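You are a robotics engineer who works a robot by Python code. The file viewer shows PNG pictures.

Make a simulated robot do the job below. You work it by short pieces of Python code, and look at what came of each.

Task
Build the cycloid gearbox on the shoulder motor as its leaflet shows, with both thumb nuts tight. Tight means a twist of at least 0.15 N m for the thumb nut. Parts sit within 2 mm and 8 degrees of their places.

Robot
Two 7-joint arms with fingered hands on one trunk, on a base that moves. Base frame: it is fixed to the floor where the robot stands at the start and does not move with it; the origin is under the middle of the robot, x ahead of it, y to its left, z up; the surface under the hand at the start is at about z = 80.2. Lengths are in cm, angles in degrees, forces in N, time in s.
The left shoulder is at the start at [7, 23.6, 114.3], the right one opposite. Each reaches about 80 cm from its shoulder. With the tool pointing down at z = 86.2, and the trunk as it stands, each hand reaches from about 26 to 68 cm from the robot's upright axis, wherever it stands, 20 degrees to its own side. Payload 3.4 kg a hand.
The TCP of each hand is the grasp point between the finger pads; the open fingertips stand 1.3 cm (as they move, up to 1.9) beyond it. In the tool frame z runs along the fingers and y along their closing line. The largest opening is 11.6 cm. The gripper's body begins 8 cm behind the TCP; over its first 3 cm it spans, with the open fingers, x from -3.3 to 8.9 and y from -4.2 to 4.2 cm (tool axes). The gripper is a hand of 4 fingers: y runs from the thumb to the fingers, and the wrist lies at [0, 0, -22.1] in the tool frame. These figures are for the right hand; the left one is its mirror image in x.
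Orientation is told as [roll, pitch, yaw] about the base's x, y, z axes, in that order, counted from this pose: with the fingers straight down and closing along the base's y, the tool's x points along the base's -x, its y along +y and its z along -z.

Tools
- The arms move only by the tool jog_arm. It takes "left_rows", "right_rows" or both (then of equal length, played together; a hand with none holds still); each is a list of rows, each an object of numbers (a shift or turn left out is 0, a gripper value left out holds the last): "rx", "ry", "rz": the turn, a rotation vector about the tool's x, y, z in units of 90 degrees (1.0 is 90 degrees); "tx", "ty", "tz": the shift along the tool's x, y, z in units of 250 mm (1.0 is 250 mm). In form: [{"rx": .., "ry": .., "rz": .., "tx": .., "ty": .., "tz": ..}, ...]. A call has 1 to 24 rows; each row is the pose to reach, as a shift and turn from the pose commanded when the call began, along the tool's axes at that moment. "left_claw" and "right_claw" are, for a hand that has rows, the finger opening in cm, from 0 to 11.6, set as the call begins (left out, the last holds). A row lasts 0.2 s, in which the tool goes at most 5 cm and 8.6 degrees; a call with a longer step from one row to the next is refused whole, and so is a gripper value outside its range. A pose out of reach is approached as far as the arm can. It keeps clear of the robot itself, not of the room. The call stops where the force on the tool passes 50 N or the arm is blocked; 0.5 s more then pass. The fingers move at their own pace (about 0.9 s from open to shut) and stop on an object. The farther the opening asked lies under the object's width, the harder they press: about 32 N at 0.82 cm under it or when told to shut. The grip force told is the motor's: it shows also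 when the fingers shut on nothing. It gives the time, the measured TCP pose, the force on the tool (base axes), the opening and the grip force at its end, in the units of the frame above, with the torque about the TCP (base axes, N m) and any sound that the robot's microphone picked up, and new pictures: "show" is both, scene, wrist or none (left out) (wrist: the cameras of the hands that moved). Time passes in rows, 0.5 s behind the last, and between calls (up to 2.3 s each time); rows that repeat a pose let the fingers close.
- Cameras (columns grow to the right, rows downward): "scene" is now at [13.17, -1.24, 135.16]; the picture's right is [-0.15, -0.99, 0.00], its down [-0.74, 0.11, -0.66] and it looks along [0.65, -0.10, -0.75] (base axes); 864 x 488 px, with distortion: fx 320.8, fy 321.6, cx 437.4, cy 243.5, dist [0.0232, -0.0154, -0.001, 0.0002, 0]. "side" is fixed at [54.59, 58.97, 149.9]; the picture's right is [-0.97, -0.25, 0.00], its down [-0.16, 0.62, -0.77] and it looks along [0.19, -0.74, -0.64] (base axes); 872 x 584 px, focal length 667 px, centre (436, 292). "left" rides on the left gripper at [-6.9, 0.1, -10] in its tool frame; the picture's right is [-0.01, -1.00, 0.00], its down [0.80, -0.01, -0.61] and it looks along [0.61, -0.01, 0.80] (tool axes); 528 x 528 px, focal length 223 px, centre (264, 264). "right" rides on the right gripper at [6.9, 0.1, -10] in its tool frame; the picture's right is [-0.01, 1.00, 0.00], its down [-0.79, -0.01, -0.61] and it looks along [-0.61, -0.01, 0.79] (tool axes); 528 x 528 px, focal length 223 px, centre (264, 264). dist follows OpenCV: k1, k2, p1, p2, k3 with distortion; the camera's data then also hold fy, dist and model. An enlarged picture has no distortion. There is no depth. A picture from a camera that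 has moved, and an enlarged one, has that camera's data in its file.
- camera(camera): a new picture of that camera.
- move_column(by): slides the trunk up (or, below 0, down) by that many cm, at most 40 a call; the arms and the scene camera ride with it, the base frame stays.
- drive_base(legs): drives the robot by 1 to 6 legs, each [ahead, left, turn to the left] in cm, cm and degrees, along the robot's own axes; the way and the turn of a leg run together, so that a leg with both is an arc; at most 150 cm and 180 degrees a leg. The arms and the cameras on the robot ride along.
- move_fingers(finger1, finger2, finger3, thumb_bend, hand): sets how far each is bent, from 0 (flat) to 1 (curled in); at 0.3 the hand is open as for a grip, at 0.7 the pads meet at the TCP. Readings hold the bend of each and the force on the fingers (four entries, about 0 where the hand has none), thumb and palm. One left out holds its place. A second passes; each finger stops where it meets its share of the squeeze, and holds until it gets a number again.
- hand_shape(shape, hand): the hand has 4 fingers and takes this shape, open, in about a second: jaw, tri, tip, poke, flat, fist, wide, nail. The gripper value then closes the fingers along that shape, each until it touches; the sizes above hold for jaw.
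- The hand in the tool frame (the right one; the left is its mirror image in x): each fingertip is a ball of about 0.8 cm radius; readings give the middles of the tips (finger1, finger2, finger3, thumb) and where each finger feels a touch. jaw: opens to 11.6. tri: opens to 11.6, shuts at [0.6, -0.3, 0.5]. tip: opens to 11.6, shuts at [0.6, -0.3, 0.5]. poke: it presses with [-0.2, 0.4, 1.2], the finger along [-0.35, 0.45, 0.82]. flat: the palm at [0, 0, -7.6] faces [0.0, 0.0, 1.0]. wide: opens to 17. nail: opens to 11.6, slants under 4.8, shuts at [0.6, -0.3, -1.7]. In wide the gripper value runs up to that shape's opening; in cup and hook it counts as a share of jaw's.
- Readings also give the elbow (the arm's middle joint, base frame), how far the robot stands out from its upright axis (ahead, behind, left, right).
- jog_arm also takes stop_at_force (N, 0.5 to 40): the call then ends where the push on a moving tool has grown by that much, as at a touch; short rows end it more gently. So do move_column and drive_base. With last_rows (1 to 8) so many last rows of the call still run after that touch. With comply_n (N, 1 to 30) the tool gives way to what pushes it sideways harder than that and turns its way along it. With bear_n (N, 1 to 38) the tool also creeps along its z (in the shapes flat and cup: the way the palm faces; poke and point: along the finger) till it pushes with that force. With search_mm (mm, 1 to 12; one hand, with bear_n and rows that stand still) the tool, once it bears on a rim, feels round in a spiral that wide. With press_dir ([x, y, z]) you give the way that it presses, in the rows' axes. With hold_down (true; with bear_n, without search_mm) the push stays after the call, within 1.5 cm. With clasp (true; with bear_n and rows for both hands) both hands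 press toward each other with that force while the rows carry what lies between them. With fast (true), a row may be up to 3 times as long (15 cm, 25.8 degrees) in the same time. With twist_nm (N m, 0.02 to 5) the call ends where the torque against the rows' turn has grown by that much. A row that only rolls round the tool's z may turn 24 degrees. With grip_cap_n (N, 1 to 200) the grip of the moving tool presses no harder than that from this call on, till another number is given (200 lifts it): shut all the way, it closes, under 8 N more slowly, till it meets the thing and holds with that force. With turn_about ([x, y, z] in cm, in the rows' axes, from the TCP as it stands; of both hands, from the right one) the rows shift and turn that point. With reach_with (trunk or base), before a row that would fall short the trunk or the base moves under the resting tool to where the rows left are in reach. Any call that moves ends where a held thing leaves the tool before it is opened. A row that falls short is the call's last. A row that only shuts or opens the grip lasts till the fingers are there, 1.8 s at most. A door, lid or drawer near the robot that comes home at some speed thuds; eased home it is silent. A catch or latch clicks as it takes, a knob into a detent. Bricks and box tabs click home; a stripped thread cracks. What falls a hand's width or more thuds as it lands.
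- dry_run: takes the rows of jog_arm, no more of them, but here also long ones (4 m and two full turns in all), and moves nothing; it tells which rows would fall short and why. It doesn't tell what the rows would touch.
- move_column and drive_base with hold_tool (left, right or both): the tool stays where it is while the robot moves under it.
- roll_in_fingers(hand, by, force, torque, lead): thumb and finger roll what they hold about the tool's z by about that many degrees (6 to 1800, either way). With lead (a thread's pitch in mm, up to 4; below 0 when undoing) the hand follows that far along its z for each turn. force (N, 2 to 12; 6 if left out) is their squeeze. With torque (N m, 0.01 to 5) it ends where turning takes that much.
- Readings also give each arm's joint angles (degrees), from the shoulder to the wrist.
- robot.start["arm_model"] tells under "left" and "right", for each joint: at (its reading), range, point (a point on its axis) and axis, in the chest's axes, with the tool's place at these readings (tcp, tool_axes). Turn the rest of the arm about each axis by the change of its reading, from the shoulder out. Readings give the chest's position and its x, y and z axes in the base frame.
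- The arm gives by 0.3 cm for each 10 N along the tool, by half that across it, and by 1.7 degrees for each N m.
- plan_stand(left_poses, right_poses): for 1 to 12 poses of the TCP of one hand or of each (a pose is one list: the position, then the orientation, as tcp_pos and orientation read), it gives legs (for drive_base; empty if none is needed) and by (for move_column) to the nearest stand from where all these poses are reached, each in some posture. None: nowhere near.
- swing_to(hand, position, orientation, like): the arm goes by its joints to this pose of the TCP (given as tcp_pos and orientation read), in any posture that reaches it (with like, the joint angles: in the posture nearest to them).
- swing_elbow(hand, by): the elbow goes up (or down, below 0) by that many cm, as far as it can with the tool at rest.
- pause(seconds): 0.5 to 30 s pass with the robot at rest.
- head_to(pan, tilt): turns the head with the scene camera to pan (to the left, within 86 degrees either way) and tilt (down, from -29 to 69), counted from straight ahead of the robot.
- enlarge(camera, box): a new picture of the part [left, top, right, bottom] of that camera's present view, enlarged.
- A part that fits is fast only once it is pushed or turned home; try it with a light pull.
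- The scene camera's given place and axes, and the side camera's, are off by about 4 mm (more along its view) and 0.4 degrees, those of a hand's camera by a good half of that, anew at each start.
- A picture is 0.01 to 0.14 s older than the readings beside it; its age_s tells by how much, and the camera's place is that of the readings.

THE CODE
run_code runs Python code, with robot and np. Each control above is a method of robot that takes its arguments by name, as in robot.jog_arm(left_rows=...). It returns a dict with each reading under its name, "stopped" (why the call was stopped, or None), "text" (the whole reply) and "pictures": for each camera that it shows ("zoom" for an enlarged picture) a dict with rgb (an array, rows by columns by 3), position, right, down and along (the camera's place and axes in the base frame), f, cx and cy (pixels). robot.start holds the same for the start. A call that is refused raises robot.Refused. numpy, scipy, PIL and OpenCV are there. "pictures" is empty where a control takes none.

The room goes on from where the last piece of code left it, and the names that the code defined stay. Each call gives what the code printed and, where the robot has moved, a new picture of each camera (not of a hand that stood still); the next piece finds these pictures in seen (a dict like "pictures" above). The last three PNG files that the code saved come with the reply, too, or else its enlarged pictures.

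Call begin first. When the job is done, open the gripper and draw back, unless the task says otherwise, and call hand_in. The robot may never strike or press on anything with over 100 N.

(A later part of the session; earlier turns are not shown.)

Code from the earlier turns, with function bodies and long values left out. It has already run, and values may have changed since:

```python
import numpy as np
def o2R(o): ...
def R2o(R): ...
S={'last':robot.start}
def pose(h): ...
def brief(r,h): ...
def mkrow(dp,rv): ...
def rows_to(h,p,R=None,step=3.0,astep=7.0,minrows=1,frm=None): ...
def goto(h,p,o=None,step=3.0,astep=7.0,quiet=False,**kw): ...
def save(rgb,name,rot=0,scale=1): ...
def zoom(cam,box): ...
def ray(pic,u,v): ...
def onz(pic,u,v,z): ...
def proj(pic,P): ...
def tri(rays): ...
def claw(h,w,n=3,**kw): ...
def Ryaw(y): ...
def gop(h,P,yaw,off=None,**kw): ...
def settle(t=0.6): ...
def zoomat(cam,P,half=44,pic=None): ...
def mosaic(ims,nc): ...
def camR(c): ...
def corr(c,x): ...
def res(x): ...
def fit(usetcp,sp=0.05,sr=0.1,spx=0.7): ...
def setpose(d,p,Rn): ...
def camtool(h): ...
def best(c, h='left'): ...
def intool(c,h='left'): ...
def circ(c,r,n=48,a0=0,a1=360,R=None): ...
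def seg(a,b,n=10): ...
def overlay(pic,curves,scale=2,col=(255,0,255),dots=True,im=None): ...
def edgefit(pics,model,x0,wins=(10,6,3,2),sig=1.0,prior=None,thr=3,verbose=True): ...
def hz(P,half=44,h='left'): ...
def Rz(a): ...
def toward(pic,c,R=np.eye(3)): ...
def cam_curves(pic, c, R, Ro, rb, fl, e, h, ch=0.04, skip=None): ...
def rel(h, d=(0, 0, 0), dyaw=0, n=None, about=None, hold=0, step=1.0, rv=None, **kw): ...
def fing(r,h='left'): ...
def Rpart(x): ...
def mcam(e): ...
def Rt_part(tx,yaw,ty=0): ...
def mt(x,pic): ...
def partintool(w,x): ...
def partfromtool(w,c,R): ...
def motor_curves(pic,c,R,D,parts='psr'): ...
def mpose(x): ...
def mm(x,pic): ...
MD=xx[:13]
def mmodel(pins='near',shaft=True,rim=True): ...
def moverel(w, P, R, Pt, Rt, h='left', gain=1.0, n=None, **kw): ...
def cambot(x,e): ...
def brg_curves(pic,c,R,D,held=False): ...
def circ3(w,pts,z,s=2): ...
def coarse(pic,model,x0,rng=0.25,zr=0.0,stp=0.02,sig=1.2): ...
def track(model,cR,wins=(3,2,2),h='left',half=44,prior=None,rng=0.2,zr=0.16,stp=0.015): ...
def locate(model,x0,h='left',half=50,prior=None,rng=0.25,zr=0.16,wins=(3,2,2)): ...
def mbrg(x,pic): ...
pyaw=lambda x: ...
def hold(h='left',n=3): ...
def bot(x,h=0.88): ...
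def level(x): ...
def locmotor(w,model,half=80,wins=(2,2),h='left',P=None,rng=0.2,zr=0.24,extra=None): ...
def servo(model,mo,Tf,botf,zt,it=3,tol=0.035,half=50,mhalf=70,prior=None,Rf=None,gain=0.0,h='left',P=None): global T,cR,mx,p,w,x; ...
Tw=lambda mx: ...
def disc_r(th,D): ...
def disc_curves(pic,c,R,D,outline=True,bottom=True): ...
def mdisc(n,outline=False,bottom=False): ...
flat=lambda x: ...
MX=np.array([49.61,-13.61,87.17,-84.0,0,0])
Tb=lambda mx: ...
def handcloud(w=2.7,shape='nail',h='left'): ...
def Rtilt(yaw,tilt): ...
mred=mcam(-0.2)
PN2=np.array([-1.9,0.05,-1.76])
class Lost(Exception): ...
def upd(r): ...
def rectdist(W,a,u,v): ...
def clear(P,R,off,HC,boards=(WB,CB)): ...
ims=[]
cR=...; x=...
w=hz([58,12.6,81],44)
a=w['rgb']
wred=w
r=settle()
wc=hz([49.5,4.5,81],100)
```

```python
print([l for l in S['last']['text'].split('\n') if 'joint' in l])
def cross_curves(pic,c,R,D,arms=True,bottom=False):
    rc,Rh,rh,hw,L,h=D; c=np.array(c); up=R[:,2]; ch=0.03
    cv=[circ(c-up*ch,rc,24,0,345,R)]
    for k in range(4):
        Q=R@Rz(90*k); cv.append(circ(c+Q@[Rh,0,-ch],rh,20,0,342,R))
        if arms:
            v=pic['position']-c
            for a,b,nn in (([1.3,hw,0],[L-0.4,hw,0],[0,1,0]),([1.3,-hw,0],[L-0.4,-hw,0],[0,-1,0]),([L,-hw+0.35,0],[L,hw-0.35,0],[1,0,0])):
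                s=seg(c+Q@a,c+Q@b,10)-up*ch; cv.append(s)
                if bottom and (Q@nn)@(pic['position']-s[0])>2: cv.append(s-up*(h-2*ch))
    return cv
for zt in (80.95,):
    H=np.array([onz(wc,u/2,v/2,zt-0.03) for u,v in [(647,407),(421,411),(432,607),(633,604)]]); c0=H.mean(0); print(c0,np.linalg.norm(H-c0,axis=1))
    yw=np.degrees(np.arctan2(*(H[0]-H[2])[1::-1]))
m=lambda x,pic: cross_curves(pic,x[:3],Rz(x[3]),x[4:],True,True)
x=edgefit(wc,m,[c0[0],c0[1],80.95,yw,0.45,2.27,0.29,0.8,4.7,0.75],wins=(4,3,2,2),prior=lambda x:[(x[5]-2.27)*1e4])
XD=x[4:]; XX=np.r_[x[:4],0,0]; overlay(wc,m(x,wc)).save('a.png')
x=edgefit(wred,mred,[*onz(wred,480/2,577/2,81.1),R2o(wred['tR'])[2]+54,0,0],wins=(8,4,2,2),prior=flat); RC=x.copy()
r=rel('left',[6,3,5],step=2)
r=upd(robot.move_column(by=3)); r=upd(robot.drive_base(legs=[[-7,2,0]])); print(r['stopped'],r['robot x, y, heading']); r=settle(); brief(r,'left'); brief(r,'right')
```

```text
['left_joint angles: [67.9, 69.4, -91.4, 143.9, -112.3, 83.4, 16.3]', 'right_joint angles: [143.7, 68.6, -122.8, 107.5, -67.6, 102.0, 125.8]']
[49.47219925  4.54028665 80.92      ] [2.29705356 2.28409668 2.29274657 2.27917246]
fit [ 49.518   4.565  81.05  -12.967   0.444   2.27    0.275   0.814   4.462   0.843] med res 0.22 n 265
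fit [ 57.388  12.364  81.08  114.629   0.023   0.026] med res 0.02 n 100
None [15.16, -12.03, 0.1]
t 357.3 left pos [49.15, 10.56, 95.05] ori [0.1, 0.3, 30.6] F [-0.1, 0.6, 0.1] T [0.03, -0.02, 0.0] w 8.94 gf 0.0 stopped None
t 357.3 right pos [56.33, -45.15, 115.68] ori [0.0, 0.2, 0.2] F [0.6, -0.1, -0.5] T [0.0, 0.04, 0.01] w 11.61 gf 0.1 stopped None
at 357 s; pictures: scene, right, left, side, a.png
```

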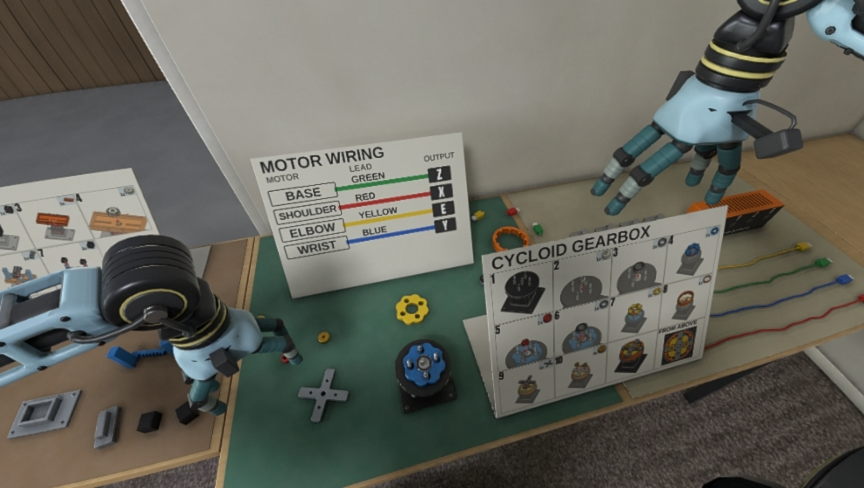

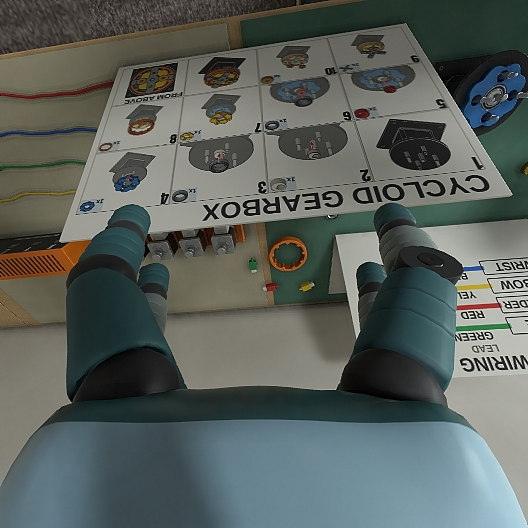

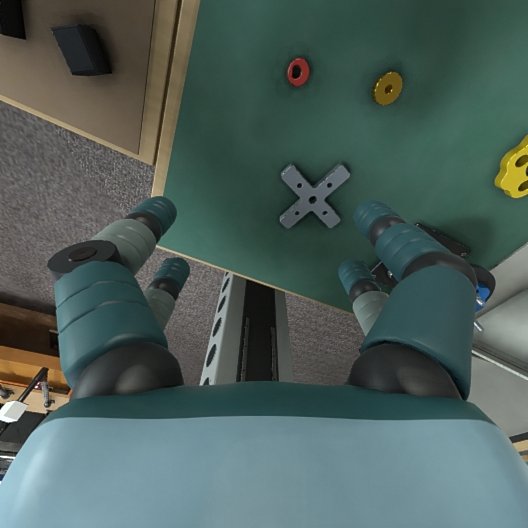

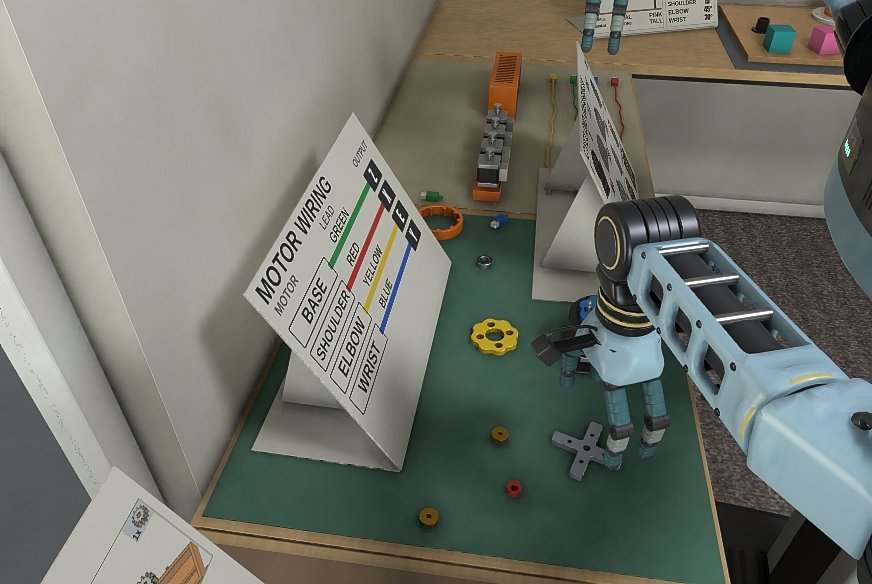

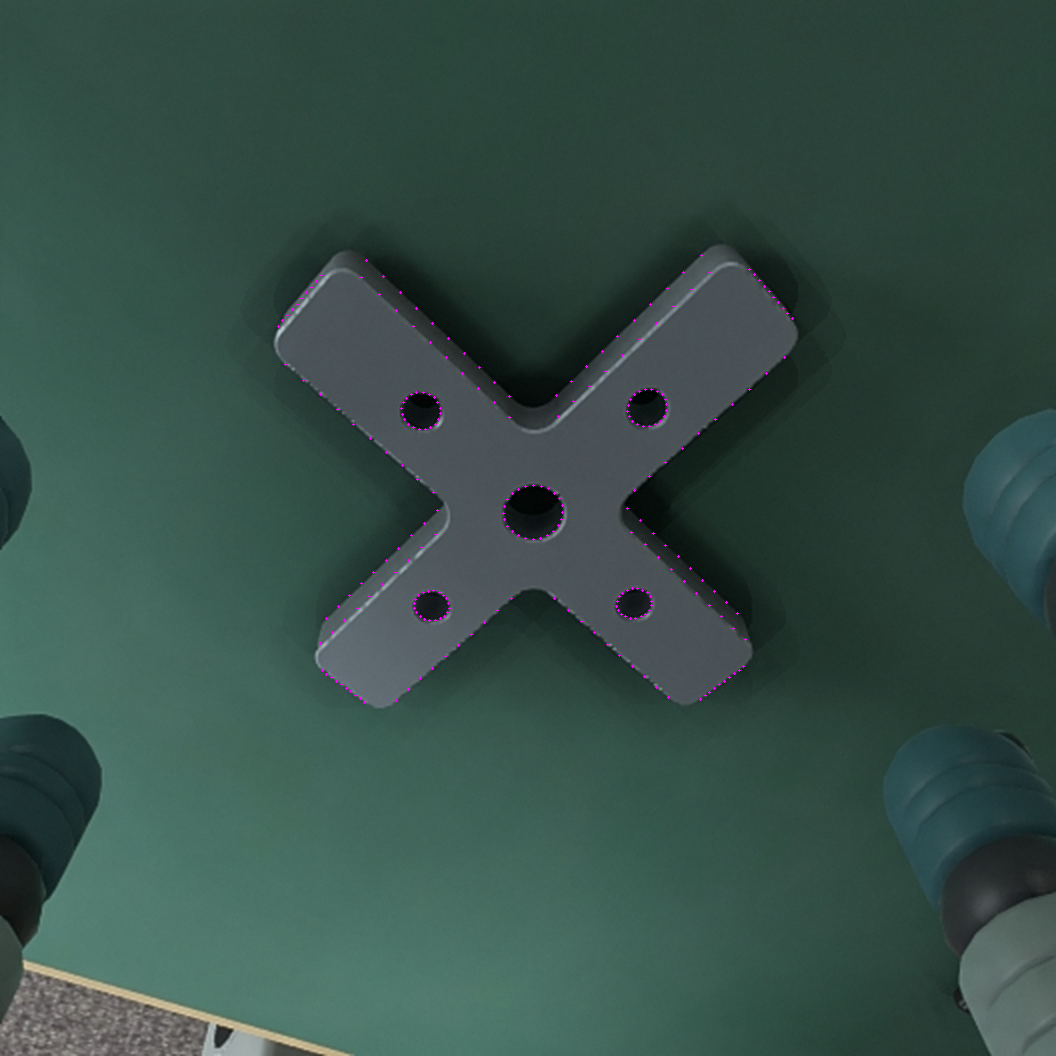

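```python
_goto=goto
def goto(h,p,o=None,**kw):
    r=_goto(h,p,o,**kw)
    for l in r['text'].split('\n'):
        if 'out of reach' in l or 'short' in l: print('!!',l)
    return r
def pinch_down(model,x0,off,wopen,wpre,yaw,h='left',half=44,prior=None,bear=4,zt=None):
    global w,x,cR
    prior=prior or flat
    r=claw(h,wopen,n=3); r=settle(0.5)
    r=gop(h,[x0[0],x0[1],x0[2]+1.4],yaw,off=off,step=1.0,stop_at_force=4); r=settle()
    w,x,cR=locate(model,x0,h=h,half=half,prior=prior,rng=0.3)
    d=w['tR']@(cR[0]-off); r=rel(h,[d[0],d[1],d[2]+0.45],n=3,stop_at_force=3); r=settle(0.5)
    w,x,cR=locate(model,x,h=h,half=half,prior=prior)
    d=w['tR']@(cR[0]-off); r=rel(h,[d[0],d[1],0],n=1); r=claw(h,wpre,n=2)
    if zt is None:
        r=rel(h,[0,0,-0.8],n=8,stop_at_force=1.5)
        r=rel(h,n=6,bear_n=bear)
    else:
        r=rel(h,[0,0,d[2]-zt],n=5,stop_at_force=2); r=settle(0.5)
    brief(r,h); fing(r,h)
    w,x,cR=locate(model,x,h=h,half=half,prior=prior)
    return w,x,cR
r=upd(robot.hand_shape(shape='nail',hand='left')); r=claw('left',3,n=5); r=settle(0.5)
yg=RC[3]-225
r=gop('left',[RC[0],RC[1],87],yg,off=PN2,astep=8); print(r['left_joint angles'])
PN3=np.array([-1.9,0.05,-1.78])
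pinch_down(mred,RC,PN3,2.9,2.3,yg)
overlay(w,mred(x,w),1).save('a.png')
```

```text
t 365.3 left pos [57.93, 14.13, 85.2] ori [0.2, -0.2, -110.4] F [0.0, 0.1, -0.2] T [-0.02, -0.02, -0.01] w 2.96 gf 0.0 stopped None
[72.3, 61.5, -94.4, 108.2, -104.7, 73.6, -151.5]
t 368.9 left pos [58.12, 14.17, 80.71] ori [-0.1, 0.4, -110.5] F [0.1, 1.3, -0.1] T [0.03, -0.05, 0.03] w 2.89 gf 0.1 stopped None
  world [ 57.35  12.12  81.13 114.37   0.56  -0.01] | in tool [-2.156 -0.017 -0.423]
  world [ 57.3   12.21  81.16 114.62   0.54  -0.03] | in tool [-1.917  0.066 -1.352]
t 376.6 left pos [57.92, 13.94, 79.38] ori [-0.1, 0.1, -110.4] F [1.1, 0.6, 4.8] T [-0.11, 0.07, -0.02] w 2.22 gf 0.1 stopped None
 w 2.22 gf 0.1 ff [1.6, 0.0, 0.0, 0.0, 3.1, 0.0] tips [[-1.79, 1.91, -1.69], [1.89, 1.89, -1.66], [1.85, -1.84, -1.72], [-1.96, -1.91, -1.76]] touch [[-1.93, 1.65, -0.74], None, None, [-2.27, -1.62, -0.81]]
  world [ 57.37  12.21  81.18 114.44   0.4   -0.02] | in tool [-1.82   0.023 -1.788]
at 377 s; pictures: scene, left, side, a.png
```

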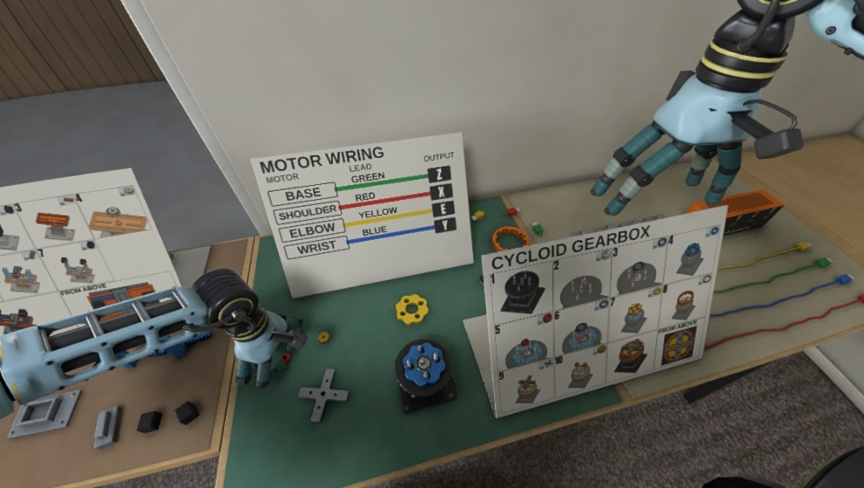

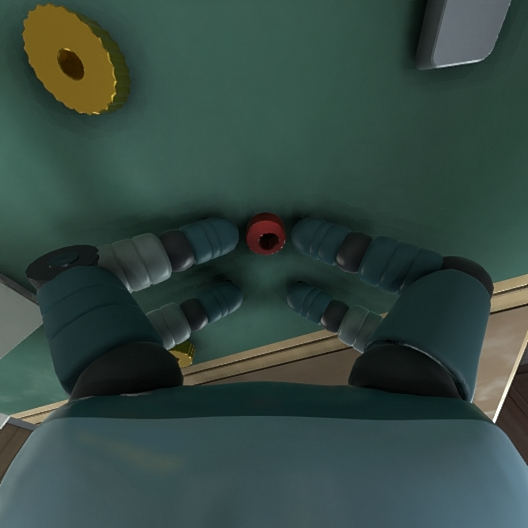

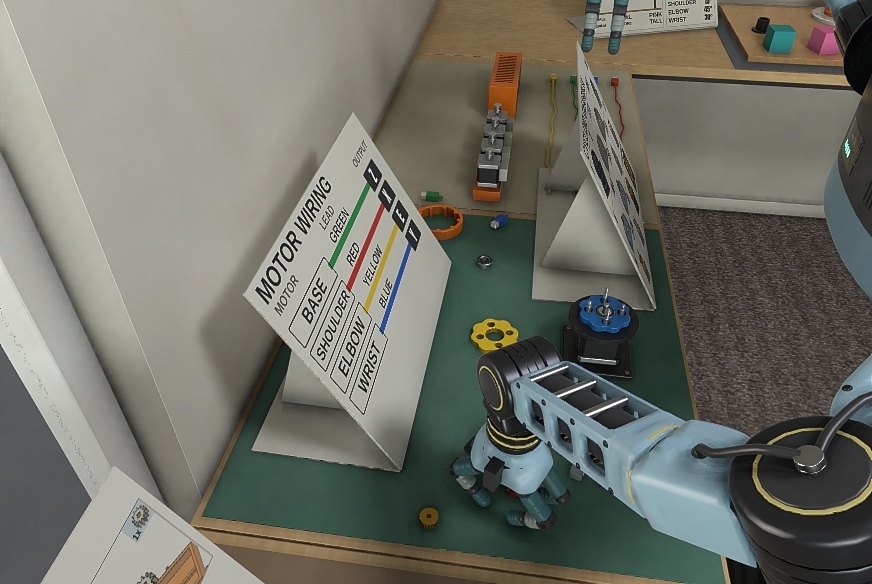

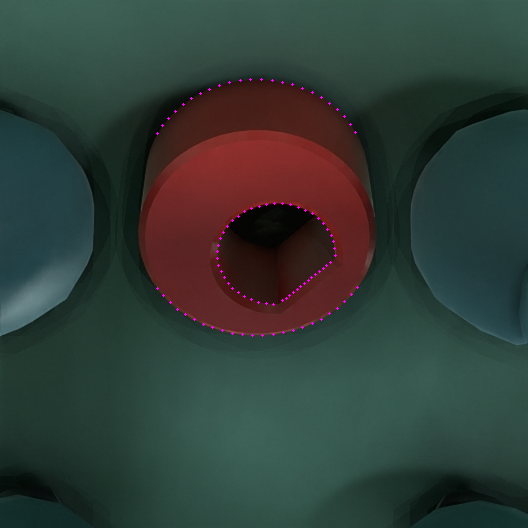

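```python
r=claw('left',0,n=8,grip_cap_n=3,bear_n=4); fing(r)
w,x,cR=track(mred,cR)
r=rel('left',[0,0,1.35],step=0.4); w,x,cR=track(mred,cR); fing(r)
PED=XX[:3]+Rz(XX[3]+90)@[3.55,0,0]; print(PED)
r=rel('left',[PED[0]-x[0],PED[1]-x[1],0],step=1.0,dyaw=7,about=cR[0]); r=settle(0.5); fing(r)
w,x,cR=track(mred,cR)
p=hz(PED+[0,-2,0],100); p=setpose(p,w['position'],camR(w))
mc=lambda x,pic: cross_curves(pic,x[:3],Rz(x[3]),XD,True,False)
xc=edgefit(p,mc,coarse(p,mc,XX[:4],0.3,0.16),wins=(2,2))
overlay(p,mc(xc,p)+mred(x,p)).save('a.png')
```

```text
w 1.01 gf 2.6 ff [3.8, 0.1, 0.0, 0.0, 4.5, 0.1] tips [[-1.87, 1.46, -1.81], [1.96, 0.71, -1.71], [1.9, -0.7, -1.78], [-1.81, -1.47, -1.8]] touch [[-1.91, 0.98, -1.49], None, None, [-1.56, -1.0, -1.43]]
  world [ 57.45  12.25  81.09 111.76   0.31  -0.25] | in tool [-1.755  0.04  -1.874] tilt x,y [-0.2 -0.2]
  world [ 57.37  12.25  82.26 111.64  -0.28  -1.53] | in tool [-1.757  0.026 -1.817] tilt x,y [ 0.  -1.6]
 w 0.96 gf 2.8 ff [1.9, 0.0, 0.0, 0.0, 1.9, 0.1] tips [[-1.87, 1.46, -1.81], [1.96, 0.71, -1.71], [1.9, -0.7, -1.78], [-1.81, -1.47, -1.8]] touch [[-1.73, 0.83, -1.78], None, None, [-1.83, -0.75, -1.73]]
[50.31468566  8.02460152 81.05000457]
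 w 0.96 gf 3.0 ff [1.9, 0.0, 0.1, 0.0, 1.9, 0.0] tips [[-1.87, 1.46, -1.81], [1.96, 0.71, -1.71], [1.9, -0.7, -1.78], [-1.81, -1.47, -1.8]] touch [[-1.8, 0.88, -1.76], None, None, [-1.79, -0.77, -1.68]]
  world [ 50.38   8.18  82.38 118.12   0.09  -1.95] | in tool [-1.762  0.025 -1.823] tilt x,y [-0.3 -2.1]
fit [ 49.577   4.531  81.088 -12.979] med res 0.21 n 145
at 382 s; pictures: scene, left, side, a.png
```

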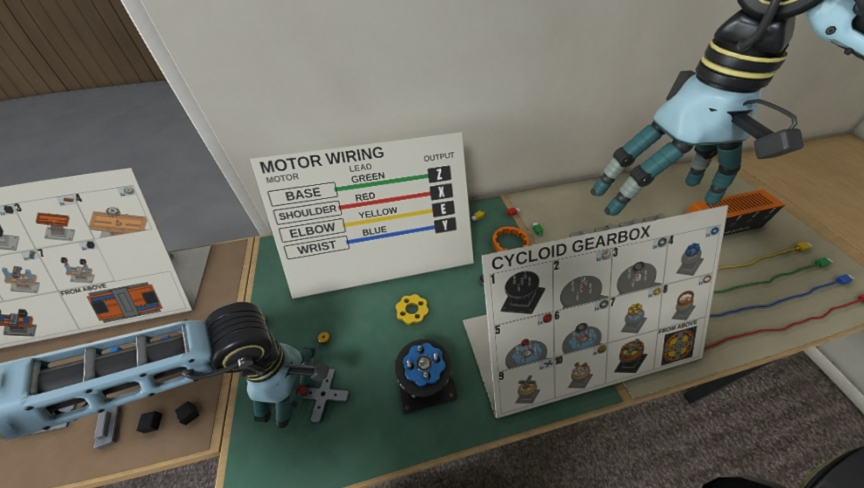

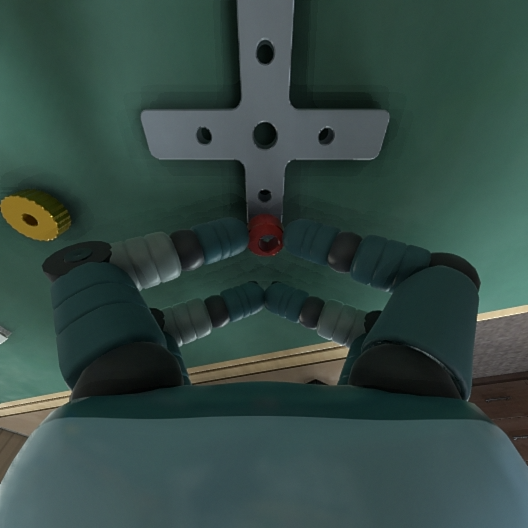

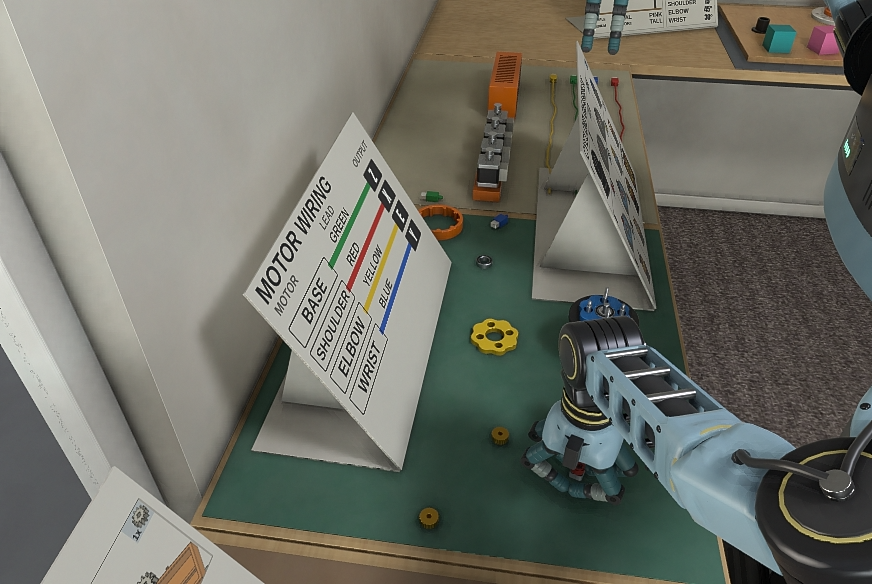

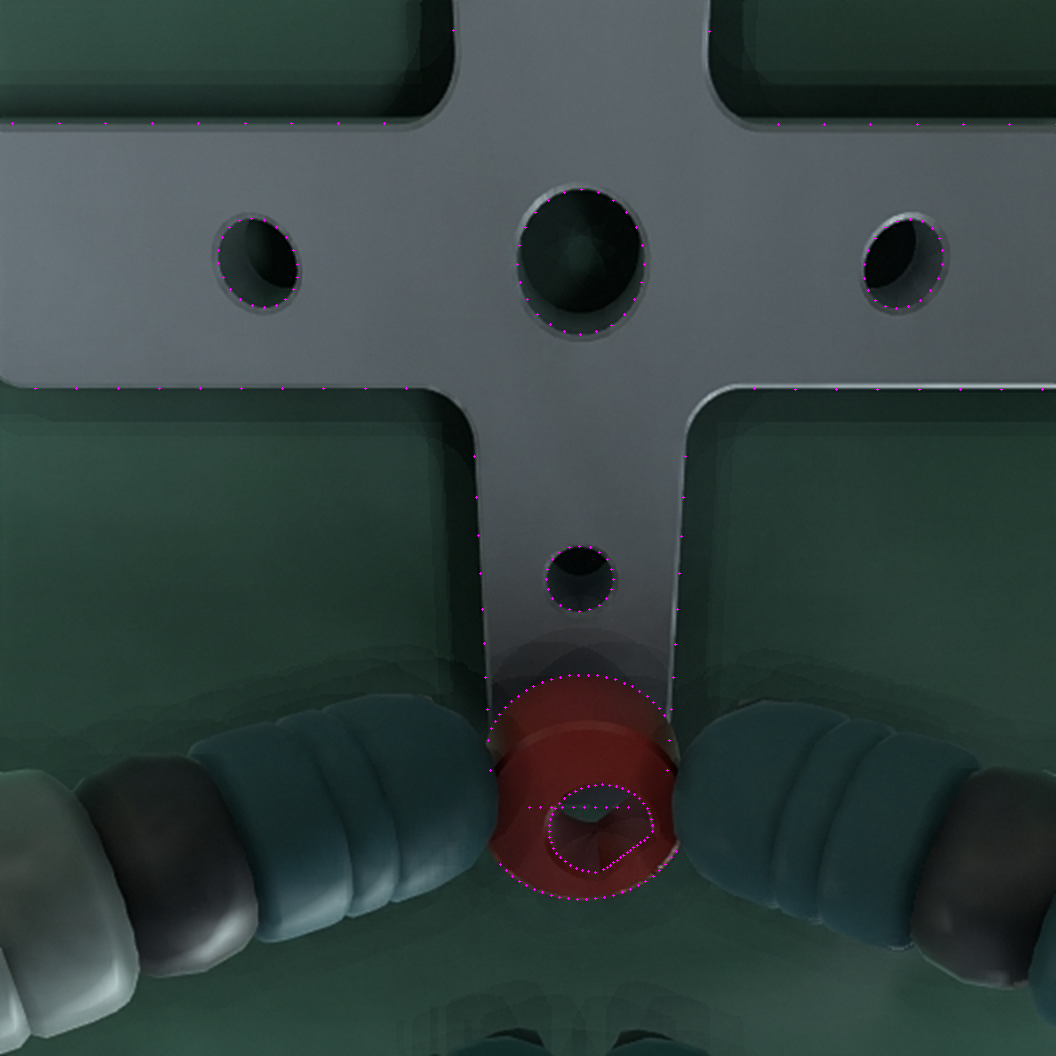

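```python
r=rel('left',[0,-0.1,-0.6],n=6,stop_at_force=1.5); brief(r,'left')
w,x,cR=track(mred,cR)
r=claw('left',2.3,n=3); r=settle(0.5)
x[4:]=0
w,x,cR=locate(mred,x,half=44,prior=flat); ims=[overlay(w,mred(x,w),1)]
PDEEP=np.array([-1.9,0.05,-2.15])
for k in range(3):
    d=w['tR']@(cR[0]-PDEEP); dyw=((x[3]-R2o(w['tR'])[2]-225)+180)%360-180; print(d,dyw)
    if np.linalg.norm(d)<0.07: break
    r=rel('left',d,dyaw=dyw if k==0 else 0,about=PDEEP,n=3,stop_at_force=2); r=settle(0.5)
    w,x,cR=locate(mred,x,half=44,prior=flat)
fing(r); ims.append(overlay(w,mred(x,w),1))
save(mosaic(ims,2),'a.png')
```

```text
t 384.3 left pos [50.62, 9.85, 80.34] ori [-0.3, 0.3, -103.4] F [0.8, 0.3, 0.9] T [-0.03, 0.0, -0.05] w 0.96 gf 3.3 stopped stopped in row 6 (left hand): the force on the tool changed by as much as was asked; the commanded pose now lies on the row's line, as far along as the tool got
  world [ 50.26   8.15  82.15 117.83   0.62  -0.39] | in tool [-1.749  0.026 -1.88 ] tilt x,y [-0.4 -0.5]
  world [ 50.26   8.14  82.15 118.4    0.69  -0.02] | in tool [-1.75   0.026 -1.881]
[ 0.01093219  0.15318686 -0.26798676] -3.152219538783754
  world [ 50.29   8.01  82.03 118.32   0.61  -0.04] | in tool [-1.831 -0.064 -2.196]
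[-0.0888922   0.09905687  0.04734116] 0.0012069432564203453
  world [ 50.24   8.06  82.03 118.13   0.51  -0.  ] | in tool [-1.958  0.089 -2.117]
[ 0.02047369 -0.06618914 -0.03349439] -0.14124307883267306
  world [ 50.24   8.06  82.01 118.27   0.59  -0.02] | in tool [-1.945  0.091 -2.143]
 w 2.42 gf 0.1 ff [0.0, 0.1, 0.0, 0.0, 0.0, 0.0] tips [[-1.91, 1.99, -1.76], [1.89, 2.03, -1.71], [1.97, -1.9, -1.82], [-1.74, -1.98, -1.79]] touch None
at 390 s; pictures: scene, left, side, a.png
```

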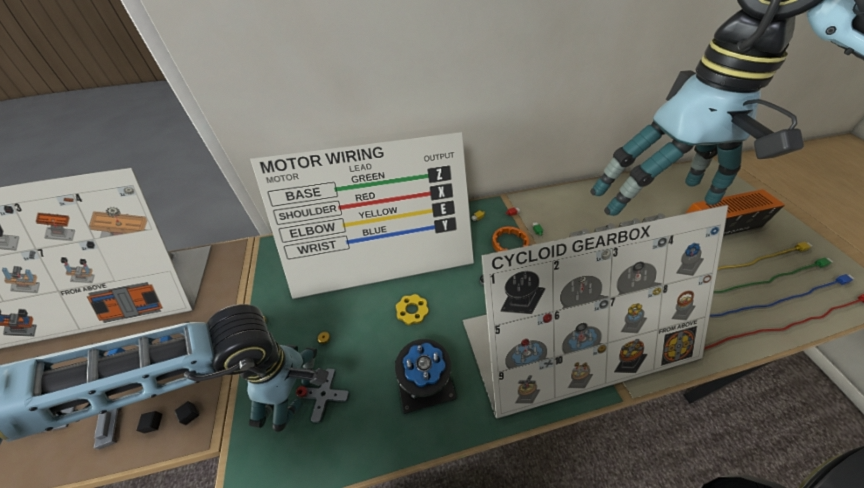

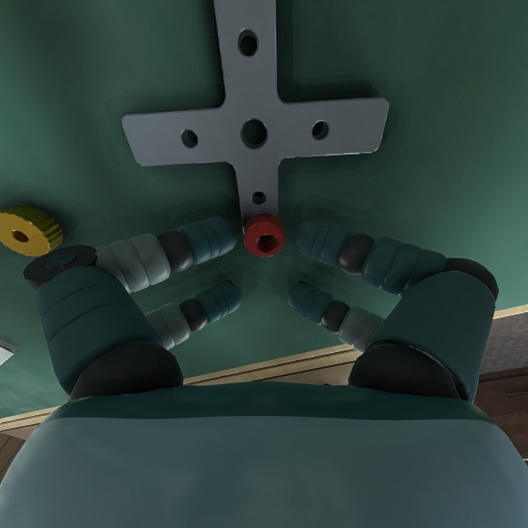

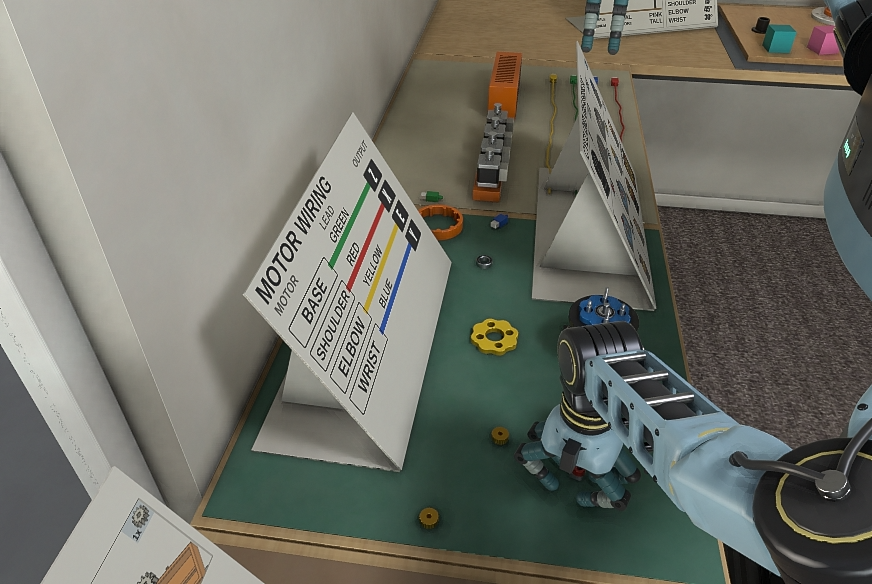

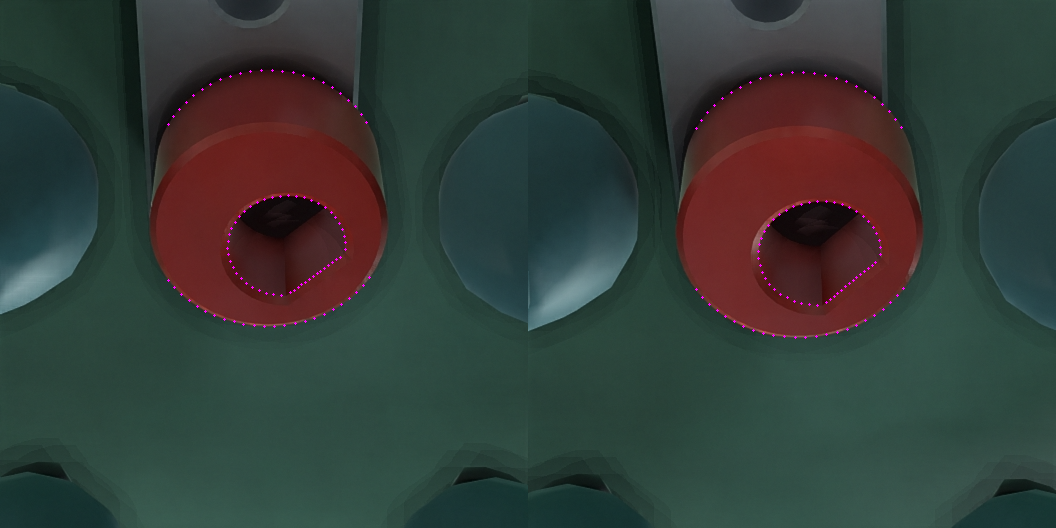

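```python
r=claw('left',0,n=8,grip_cap_n=3.5); fing(r)
w,x,cR=track(mred,cR)
r=rel('left',[0,0,1.2],step=0.4); w,x,cR=track(mred,cR); fing(r)
r=rel('left',[4,0,0],step=1)
for k in range(2):
    r=rel('left',dyaw=78.8,n=12,about=cR[0]); r=settle(0.5); w,x,cR=track(mred,cR); fing(r)
overlay(w,mred(x,w),1).save('a.png')
```

```text
w 0.9 gf 3.7 ff [2.8, 0.1, 0.0, 0.0, 2.8, 0.1] tips [[-1.87, 1.45, -1.73], [1.84, 0.72, -1.78], [1.92, -0.69, -1.82], [-1.79, -1.43, -1.83]] touch [[-1.95, 0.82, -1.66], None, None, [-1.86, -0.82, -1.8]]
  world [ 50.19   8.06  82.05 117.3    0.74   0.03] | in tool [-1.953  0.035 -2.182] tilt x,y [-0.6 -0.3]
  world [ 50.28   8.05  83.32 117.27   0.98   0.16] | in tool [-1.955  0.036 -2.182] tilt x,y [-0.7  0. ]
 w 0.9 gf 3.3 ff [2.9, 0.1, 0.0, 0.2, 2.9, 0.0] tips [[-1.87, 1.45, -1.73], [1.84, 0.72, -1.78], [1.92, -0.69, -1.82], [-1.79, -1.43, -1.83]] touch [[-1.82, 0.82, -1.72], None, None, [-1.82, -0.72, -1.79]]
  world [  54.18    7.96   83.24 -163.79   -0.24    1.07] | in tool [-1.954  0.038 -2.178] tilt x,y [-0.6  0.3]
 w 0.9 gf 2.9 ff [2.8, 0.0, 0.2, 0.1, 2.7, 0.0] tips [[-1.87, 1.45, -1.73], [1.84, 0.72, -1.78], [1.92, -0.69, -1.82], [-1.79, -1.43, -1.83]] touch [[-1.94, 0.85, -1.57], None, None, [-1.82, -0.86, -1.86]]
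  world [ 54.18   7.95  83.21 -85.13  -1.1    0.03] | in tool [-1.962  0.037 -2.186] tilt x,y [-0.8  0.2]
 w 0.9 gf 3.6 ff [2.8, 0.0, 0.1, 0.1, 2.7, 0.0] tips [[-1.87, 1.45, -1.73], [1.84, 0.72, -1.78], [1.92, -0.69, -1.82], [-1.79, -1.43, -1.83]] touch [[-1.94, 0.81, -1.72], None, None, [-1.84, -0.82, -1.73]]
at 402 s; pictures: scene, left, side, a.png
```

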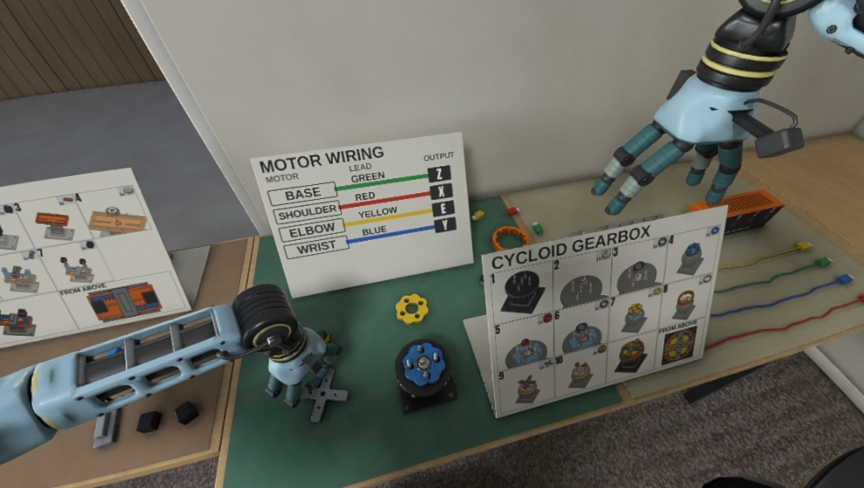

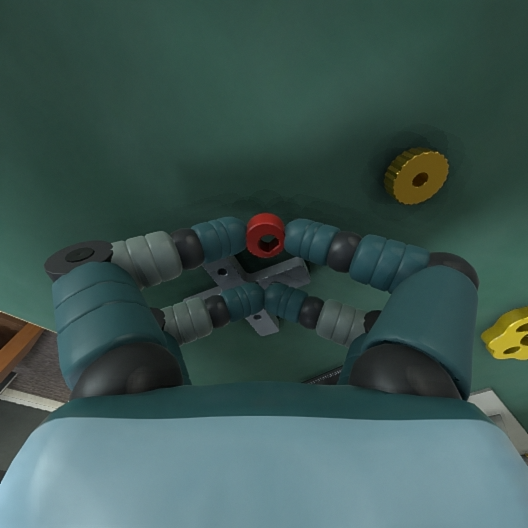

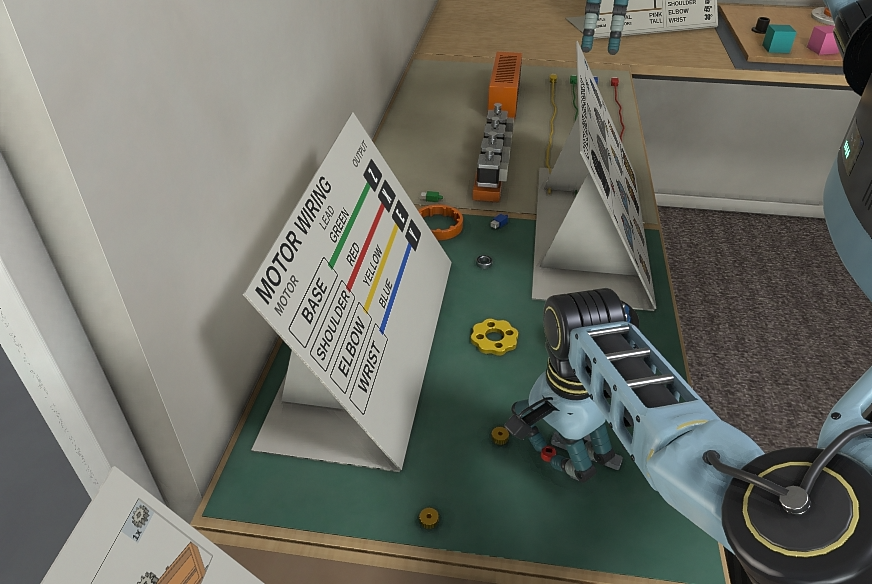

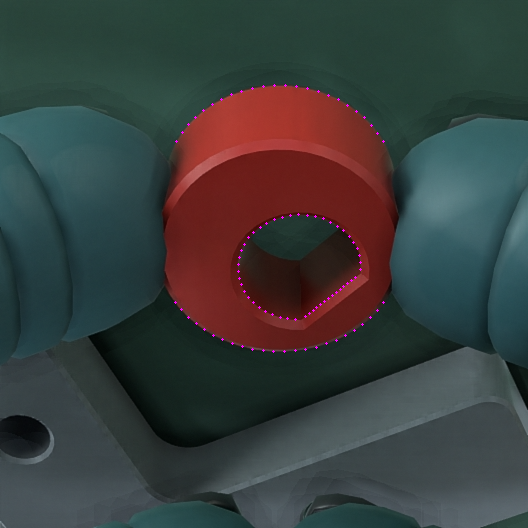

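```python
r=rel('left',[0,0,11],step=1.5); r=settle(0.5)
bore=cR[0]+cR[1][:,0]*0.2
r=gop('left',[MX[0],MX[1],94],51.9,off=bore,step=2); r=settle(); fing(r)
w,x,cR=track(mred,cR)
mo=mmodel('near',shaft=True,rim=True)
p,mx=locmotor(w,mo,half=88); rb=lambda x: cambot(x,-0.2); print('bore bottom - axis',(rb(x)-mx[:3]).round(3))
a=overlay(p,mo(mx,p),1)
r=moverel(w,rb(x),Rpart(x),mx[:3]+[0,0,2.85],Rz(mx[3])); brief(r,'left'); r=settle(0.5)
mo=mmodel('near',shaft=False,rim=True)
e=servo(mred,mo,lambda mx:mx[:3],rb,2.65,it=2,tol=0.05,half=44,mhalf=92)
save(np.hstack([a,overlay(p,mo(mx,p),1),overlay(w,mred(x,w)+motor_curves(w,*mpose(mx),MD,'s'),1)]),'a.png')
```

```text
t 407.6 left pos [48.36, -15.19, 91.79] ori [-0.1, 0.3, 51.9] F [-1.1, 0.4, -0.5] T [-0.01, 0.03, 0.01] w 0.9 gf 3.5 stopped None
 w 0.9 gf 3.2 ff [2.7, 0.1, 0.0, 0.0, 2.7, 0.0] tips [[-1.87, 1.45, -1.73], [1.84, 0.72, -1.78], [1.92, -0.69, -1.82], [-1.79, -1.43, -1.83]] touch [[-1.9, 0.86, -1.7], None, None, [-1.82, -0.85, -1.85]]
  world [ 49.55 -13.67  93.96 -84.33  -1.07   0.48] | in tool [-1.963  0.03  -2.18 ] tilt x,y [-0.8  0.2]
  motor [ 49.597 -13.63   87.169 -84.138]
bore bottom - axis [-0.033 -0.258  5.92 ]
t 410.0 left pos [48.37, -14.86, 88.76] ori [0.3, -0.8, 52.3] F [-1.0, -0.2, -0.6] T [0.03, -0.01, -0.02] w 0.9 gf 2.9 stopped None
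  world [ 49.5  -13.39  90.96 -83.81  -0.06   0.08] | in tool [-1.96   0.03  -2.176] tilt x,y [-0.8  0.2]
  motor [ 49.585 -13.598  87.112 -84.134]
 bottom - target [-0.062  0.011  2.972]
t 411.3 left pos [48.6, -15.03, 88.58] ori [0.3, -0.7, 52.4] F [0.1, -0.4, -0.4] T [0.0, -0.01, -0.01] w 0.9 gf 3.4 stopped None
  world [ 49.71 -13.44  90.74 -83.91  -0.02   0.21] | in tool [-1.961  0.03  -2.176] tilt x,y [-0.9  0.2]
  motor [ 49.642 -13.665  87.193 -84.152]
 bottom - target [0.09  0.024 2.67 ]
t 412.5 left pos [48.48, -14.98, 88.41] ori [0.3, -0.7, 52.4] F [0.2, -0.6, -0.5] T [0.02, 0.0, 0.0] w 0.9 gf 3.1 stopped None
  world [ 49.62 -13.47  90.62 -83.86   0.13  -0.04] | in tool [-1.959  0.03  -2.175] tilt x,y [-0.7  0.2]
  motor [ 49.657 -13.629  87.117 -84.181]
 bottom - target [-0.017 -0.039  2.622]
at 413 s; pictures: scene, left, side, a.png
```

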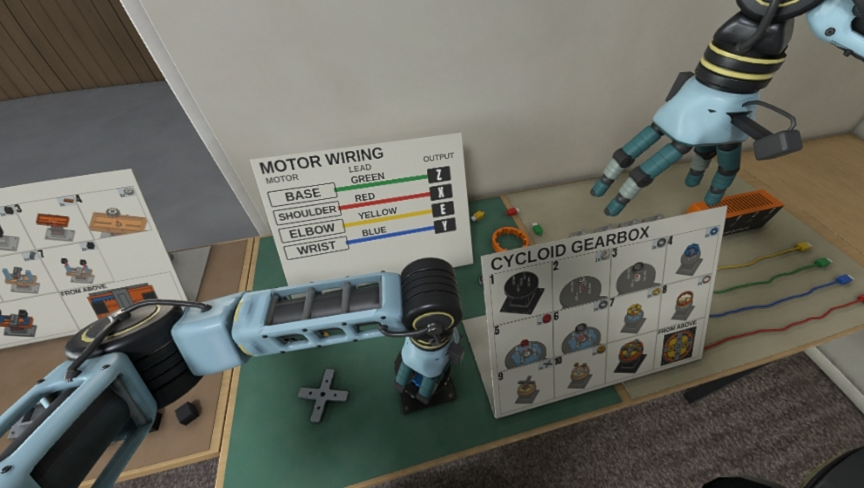

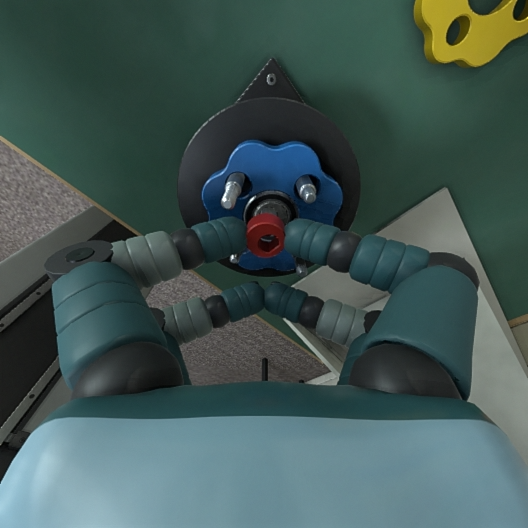

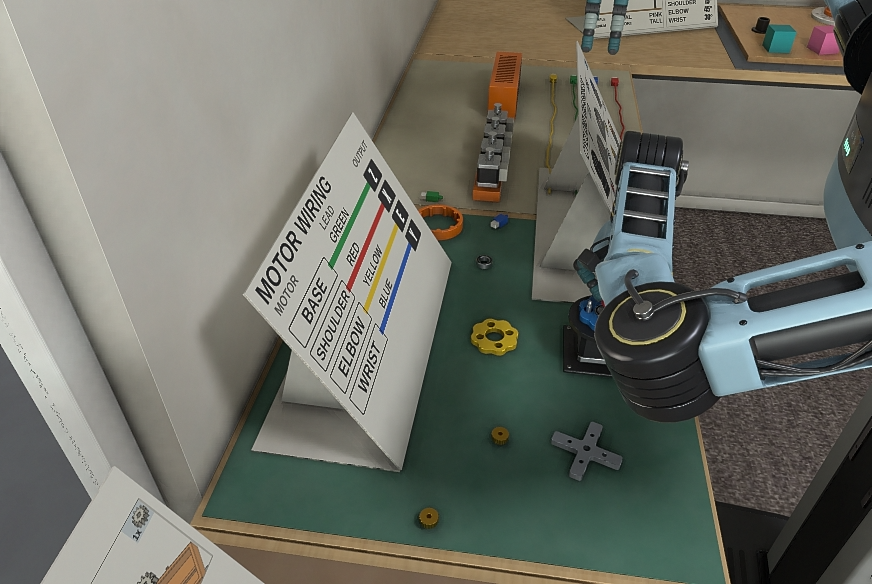

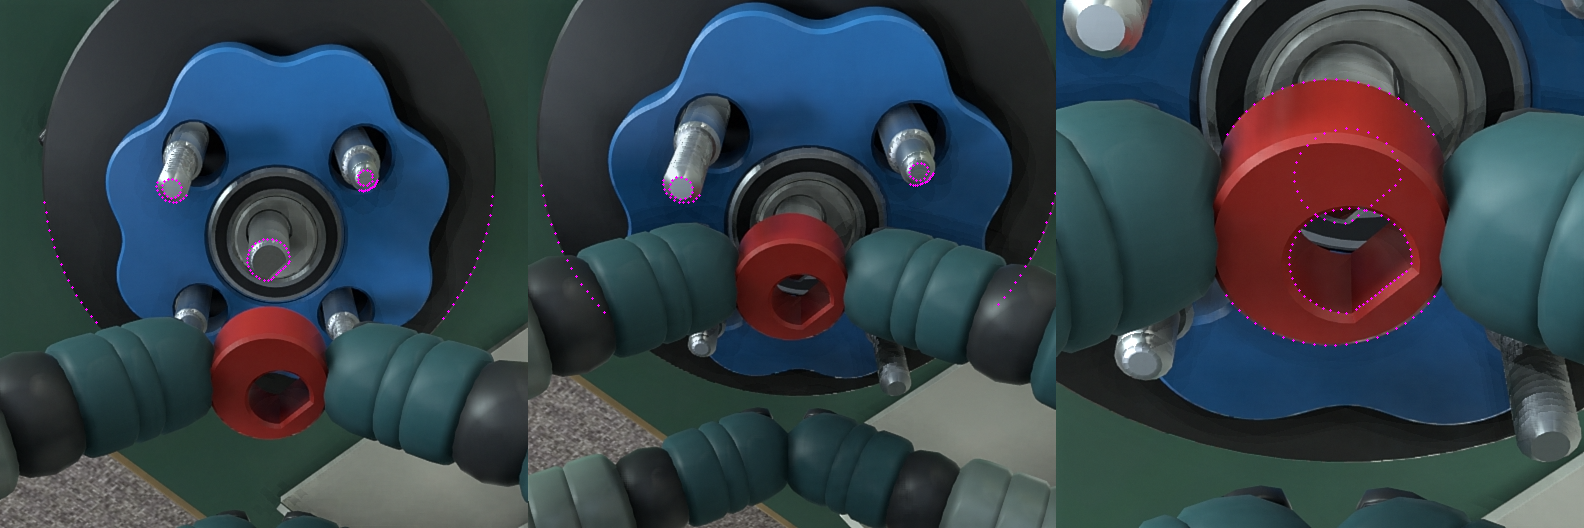

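```python
r=rel('left',[0.01,0.03,-0.85],n=9,stop_at_force=2.0); brief(r,'left'); fing(r)
mo=mmodel('all',shaft=False,rim=False)
e=servo(mred,mo,lambda mx:mx[:3],rb,0,it=0,half=44,mhalf=75)
save(np.hstack([overlay(p,mo(mx,p),1),overlay(w,mred(x,w)+motor_curves(w,*mpose(mx),MD,'s'),1)]),'a.png',scale=1.2)
```

```text
t 415.2 left pos [48.42, -14.84, 87.63] ori [0.3, -0.9, 52.5] F [0.5, 0.8, 0.5] T [-0.01, 0.03, 0.01] w 0.9 gf 3.9 stopped None
 w 0.9 gf 3.9 ff [2.9, 0.1, 0.0, 0.0, 2.9, 0.0] tips [[-1.87, 1.45, -1.73], [1.84, 0.72, -1.78], [1.92, -0.69, -1.82], [-1.79, -1.43, -1.83]] touch [[-1.93, 0.79, -1.67], None, None, [-1.82, -0.77, -1.86]]
  world [ 49.56 -13.33  89.88 -83.36   0.6   -0.37] | in tool [-1.987  0.025 -2.183] tilt x,y [-0.1  0.2]
  motor [ 49.586 -13.524  87.265 -83.994]
 bottom - target [0.002 0.002 1.737]
at 415 s; pictures: scene, left, side, a.png
```

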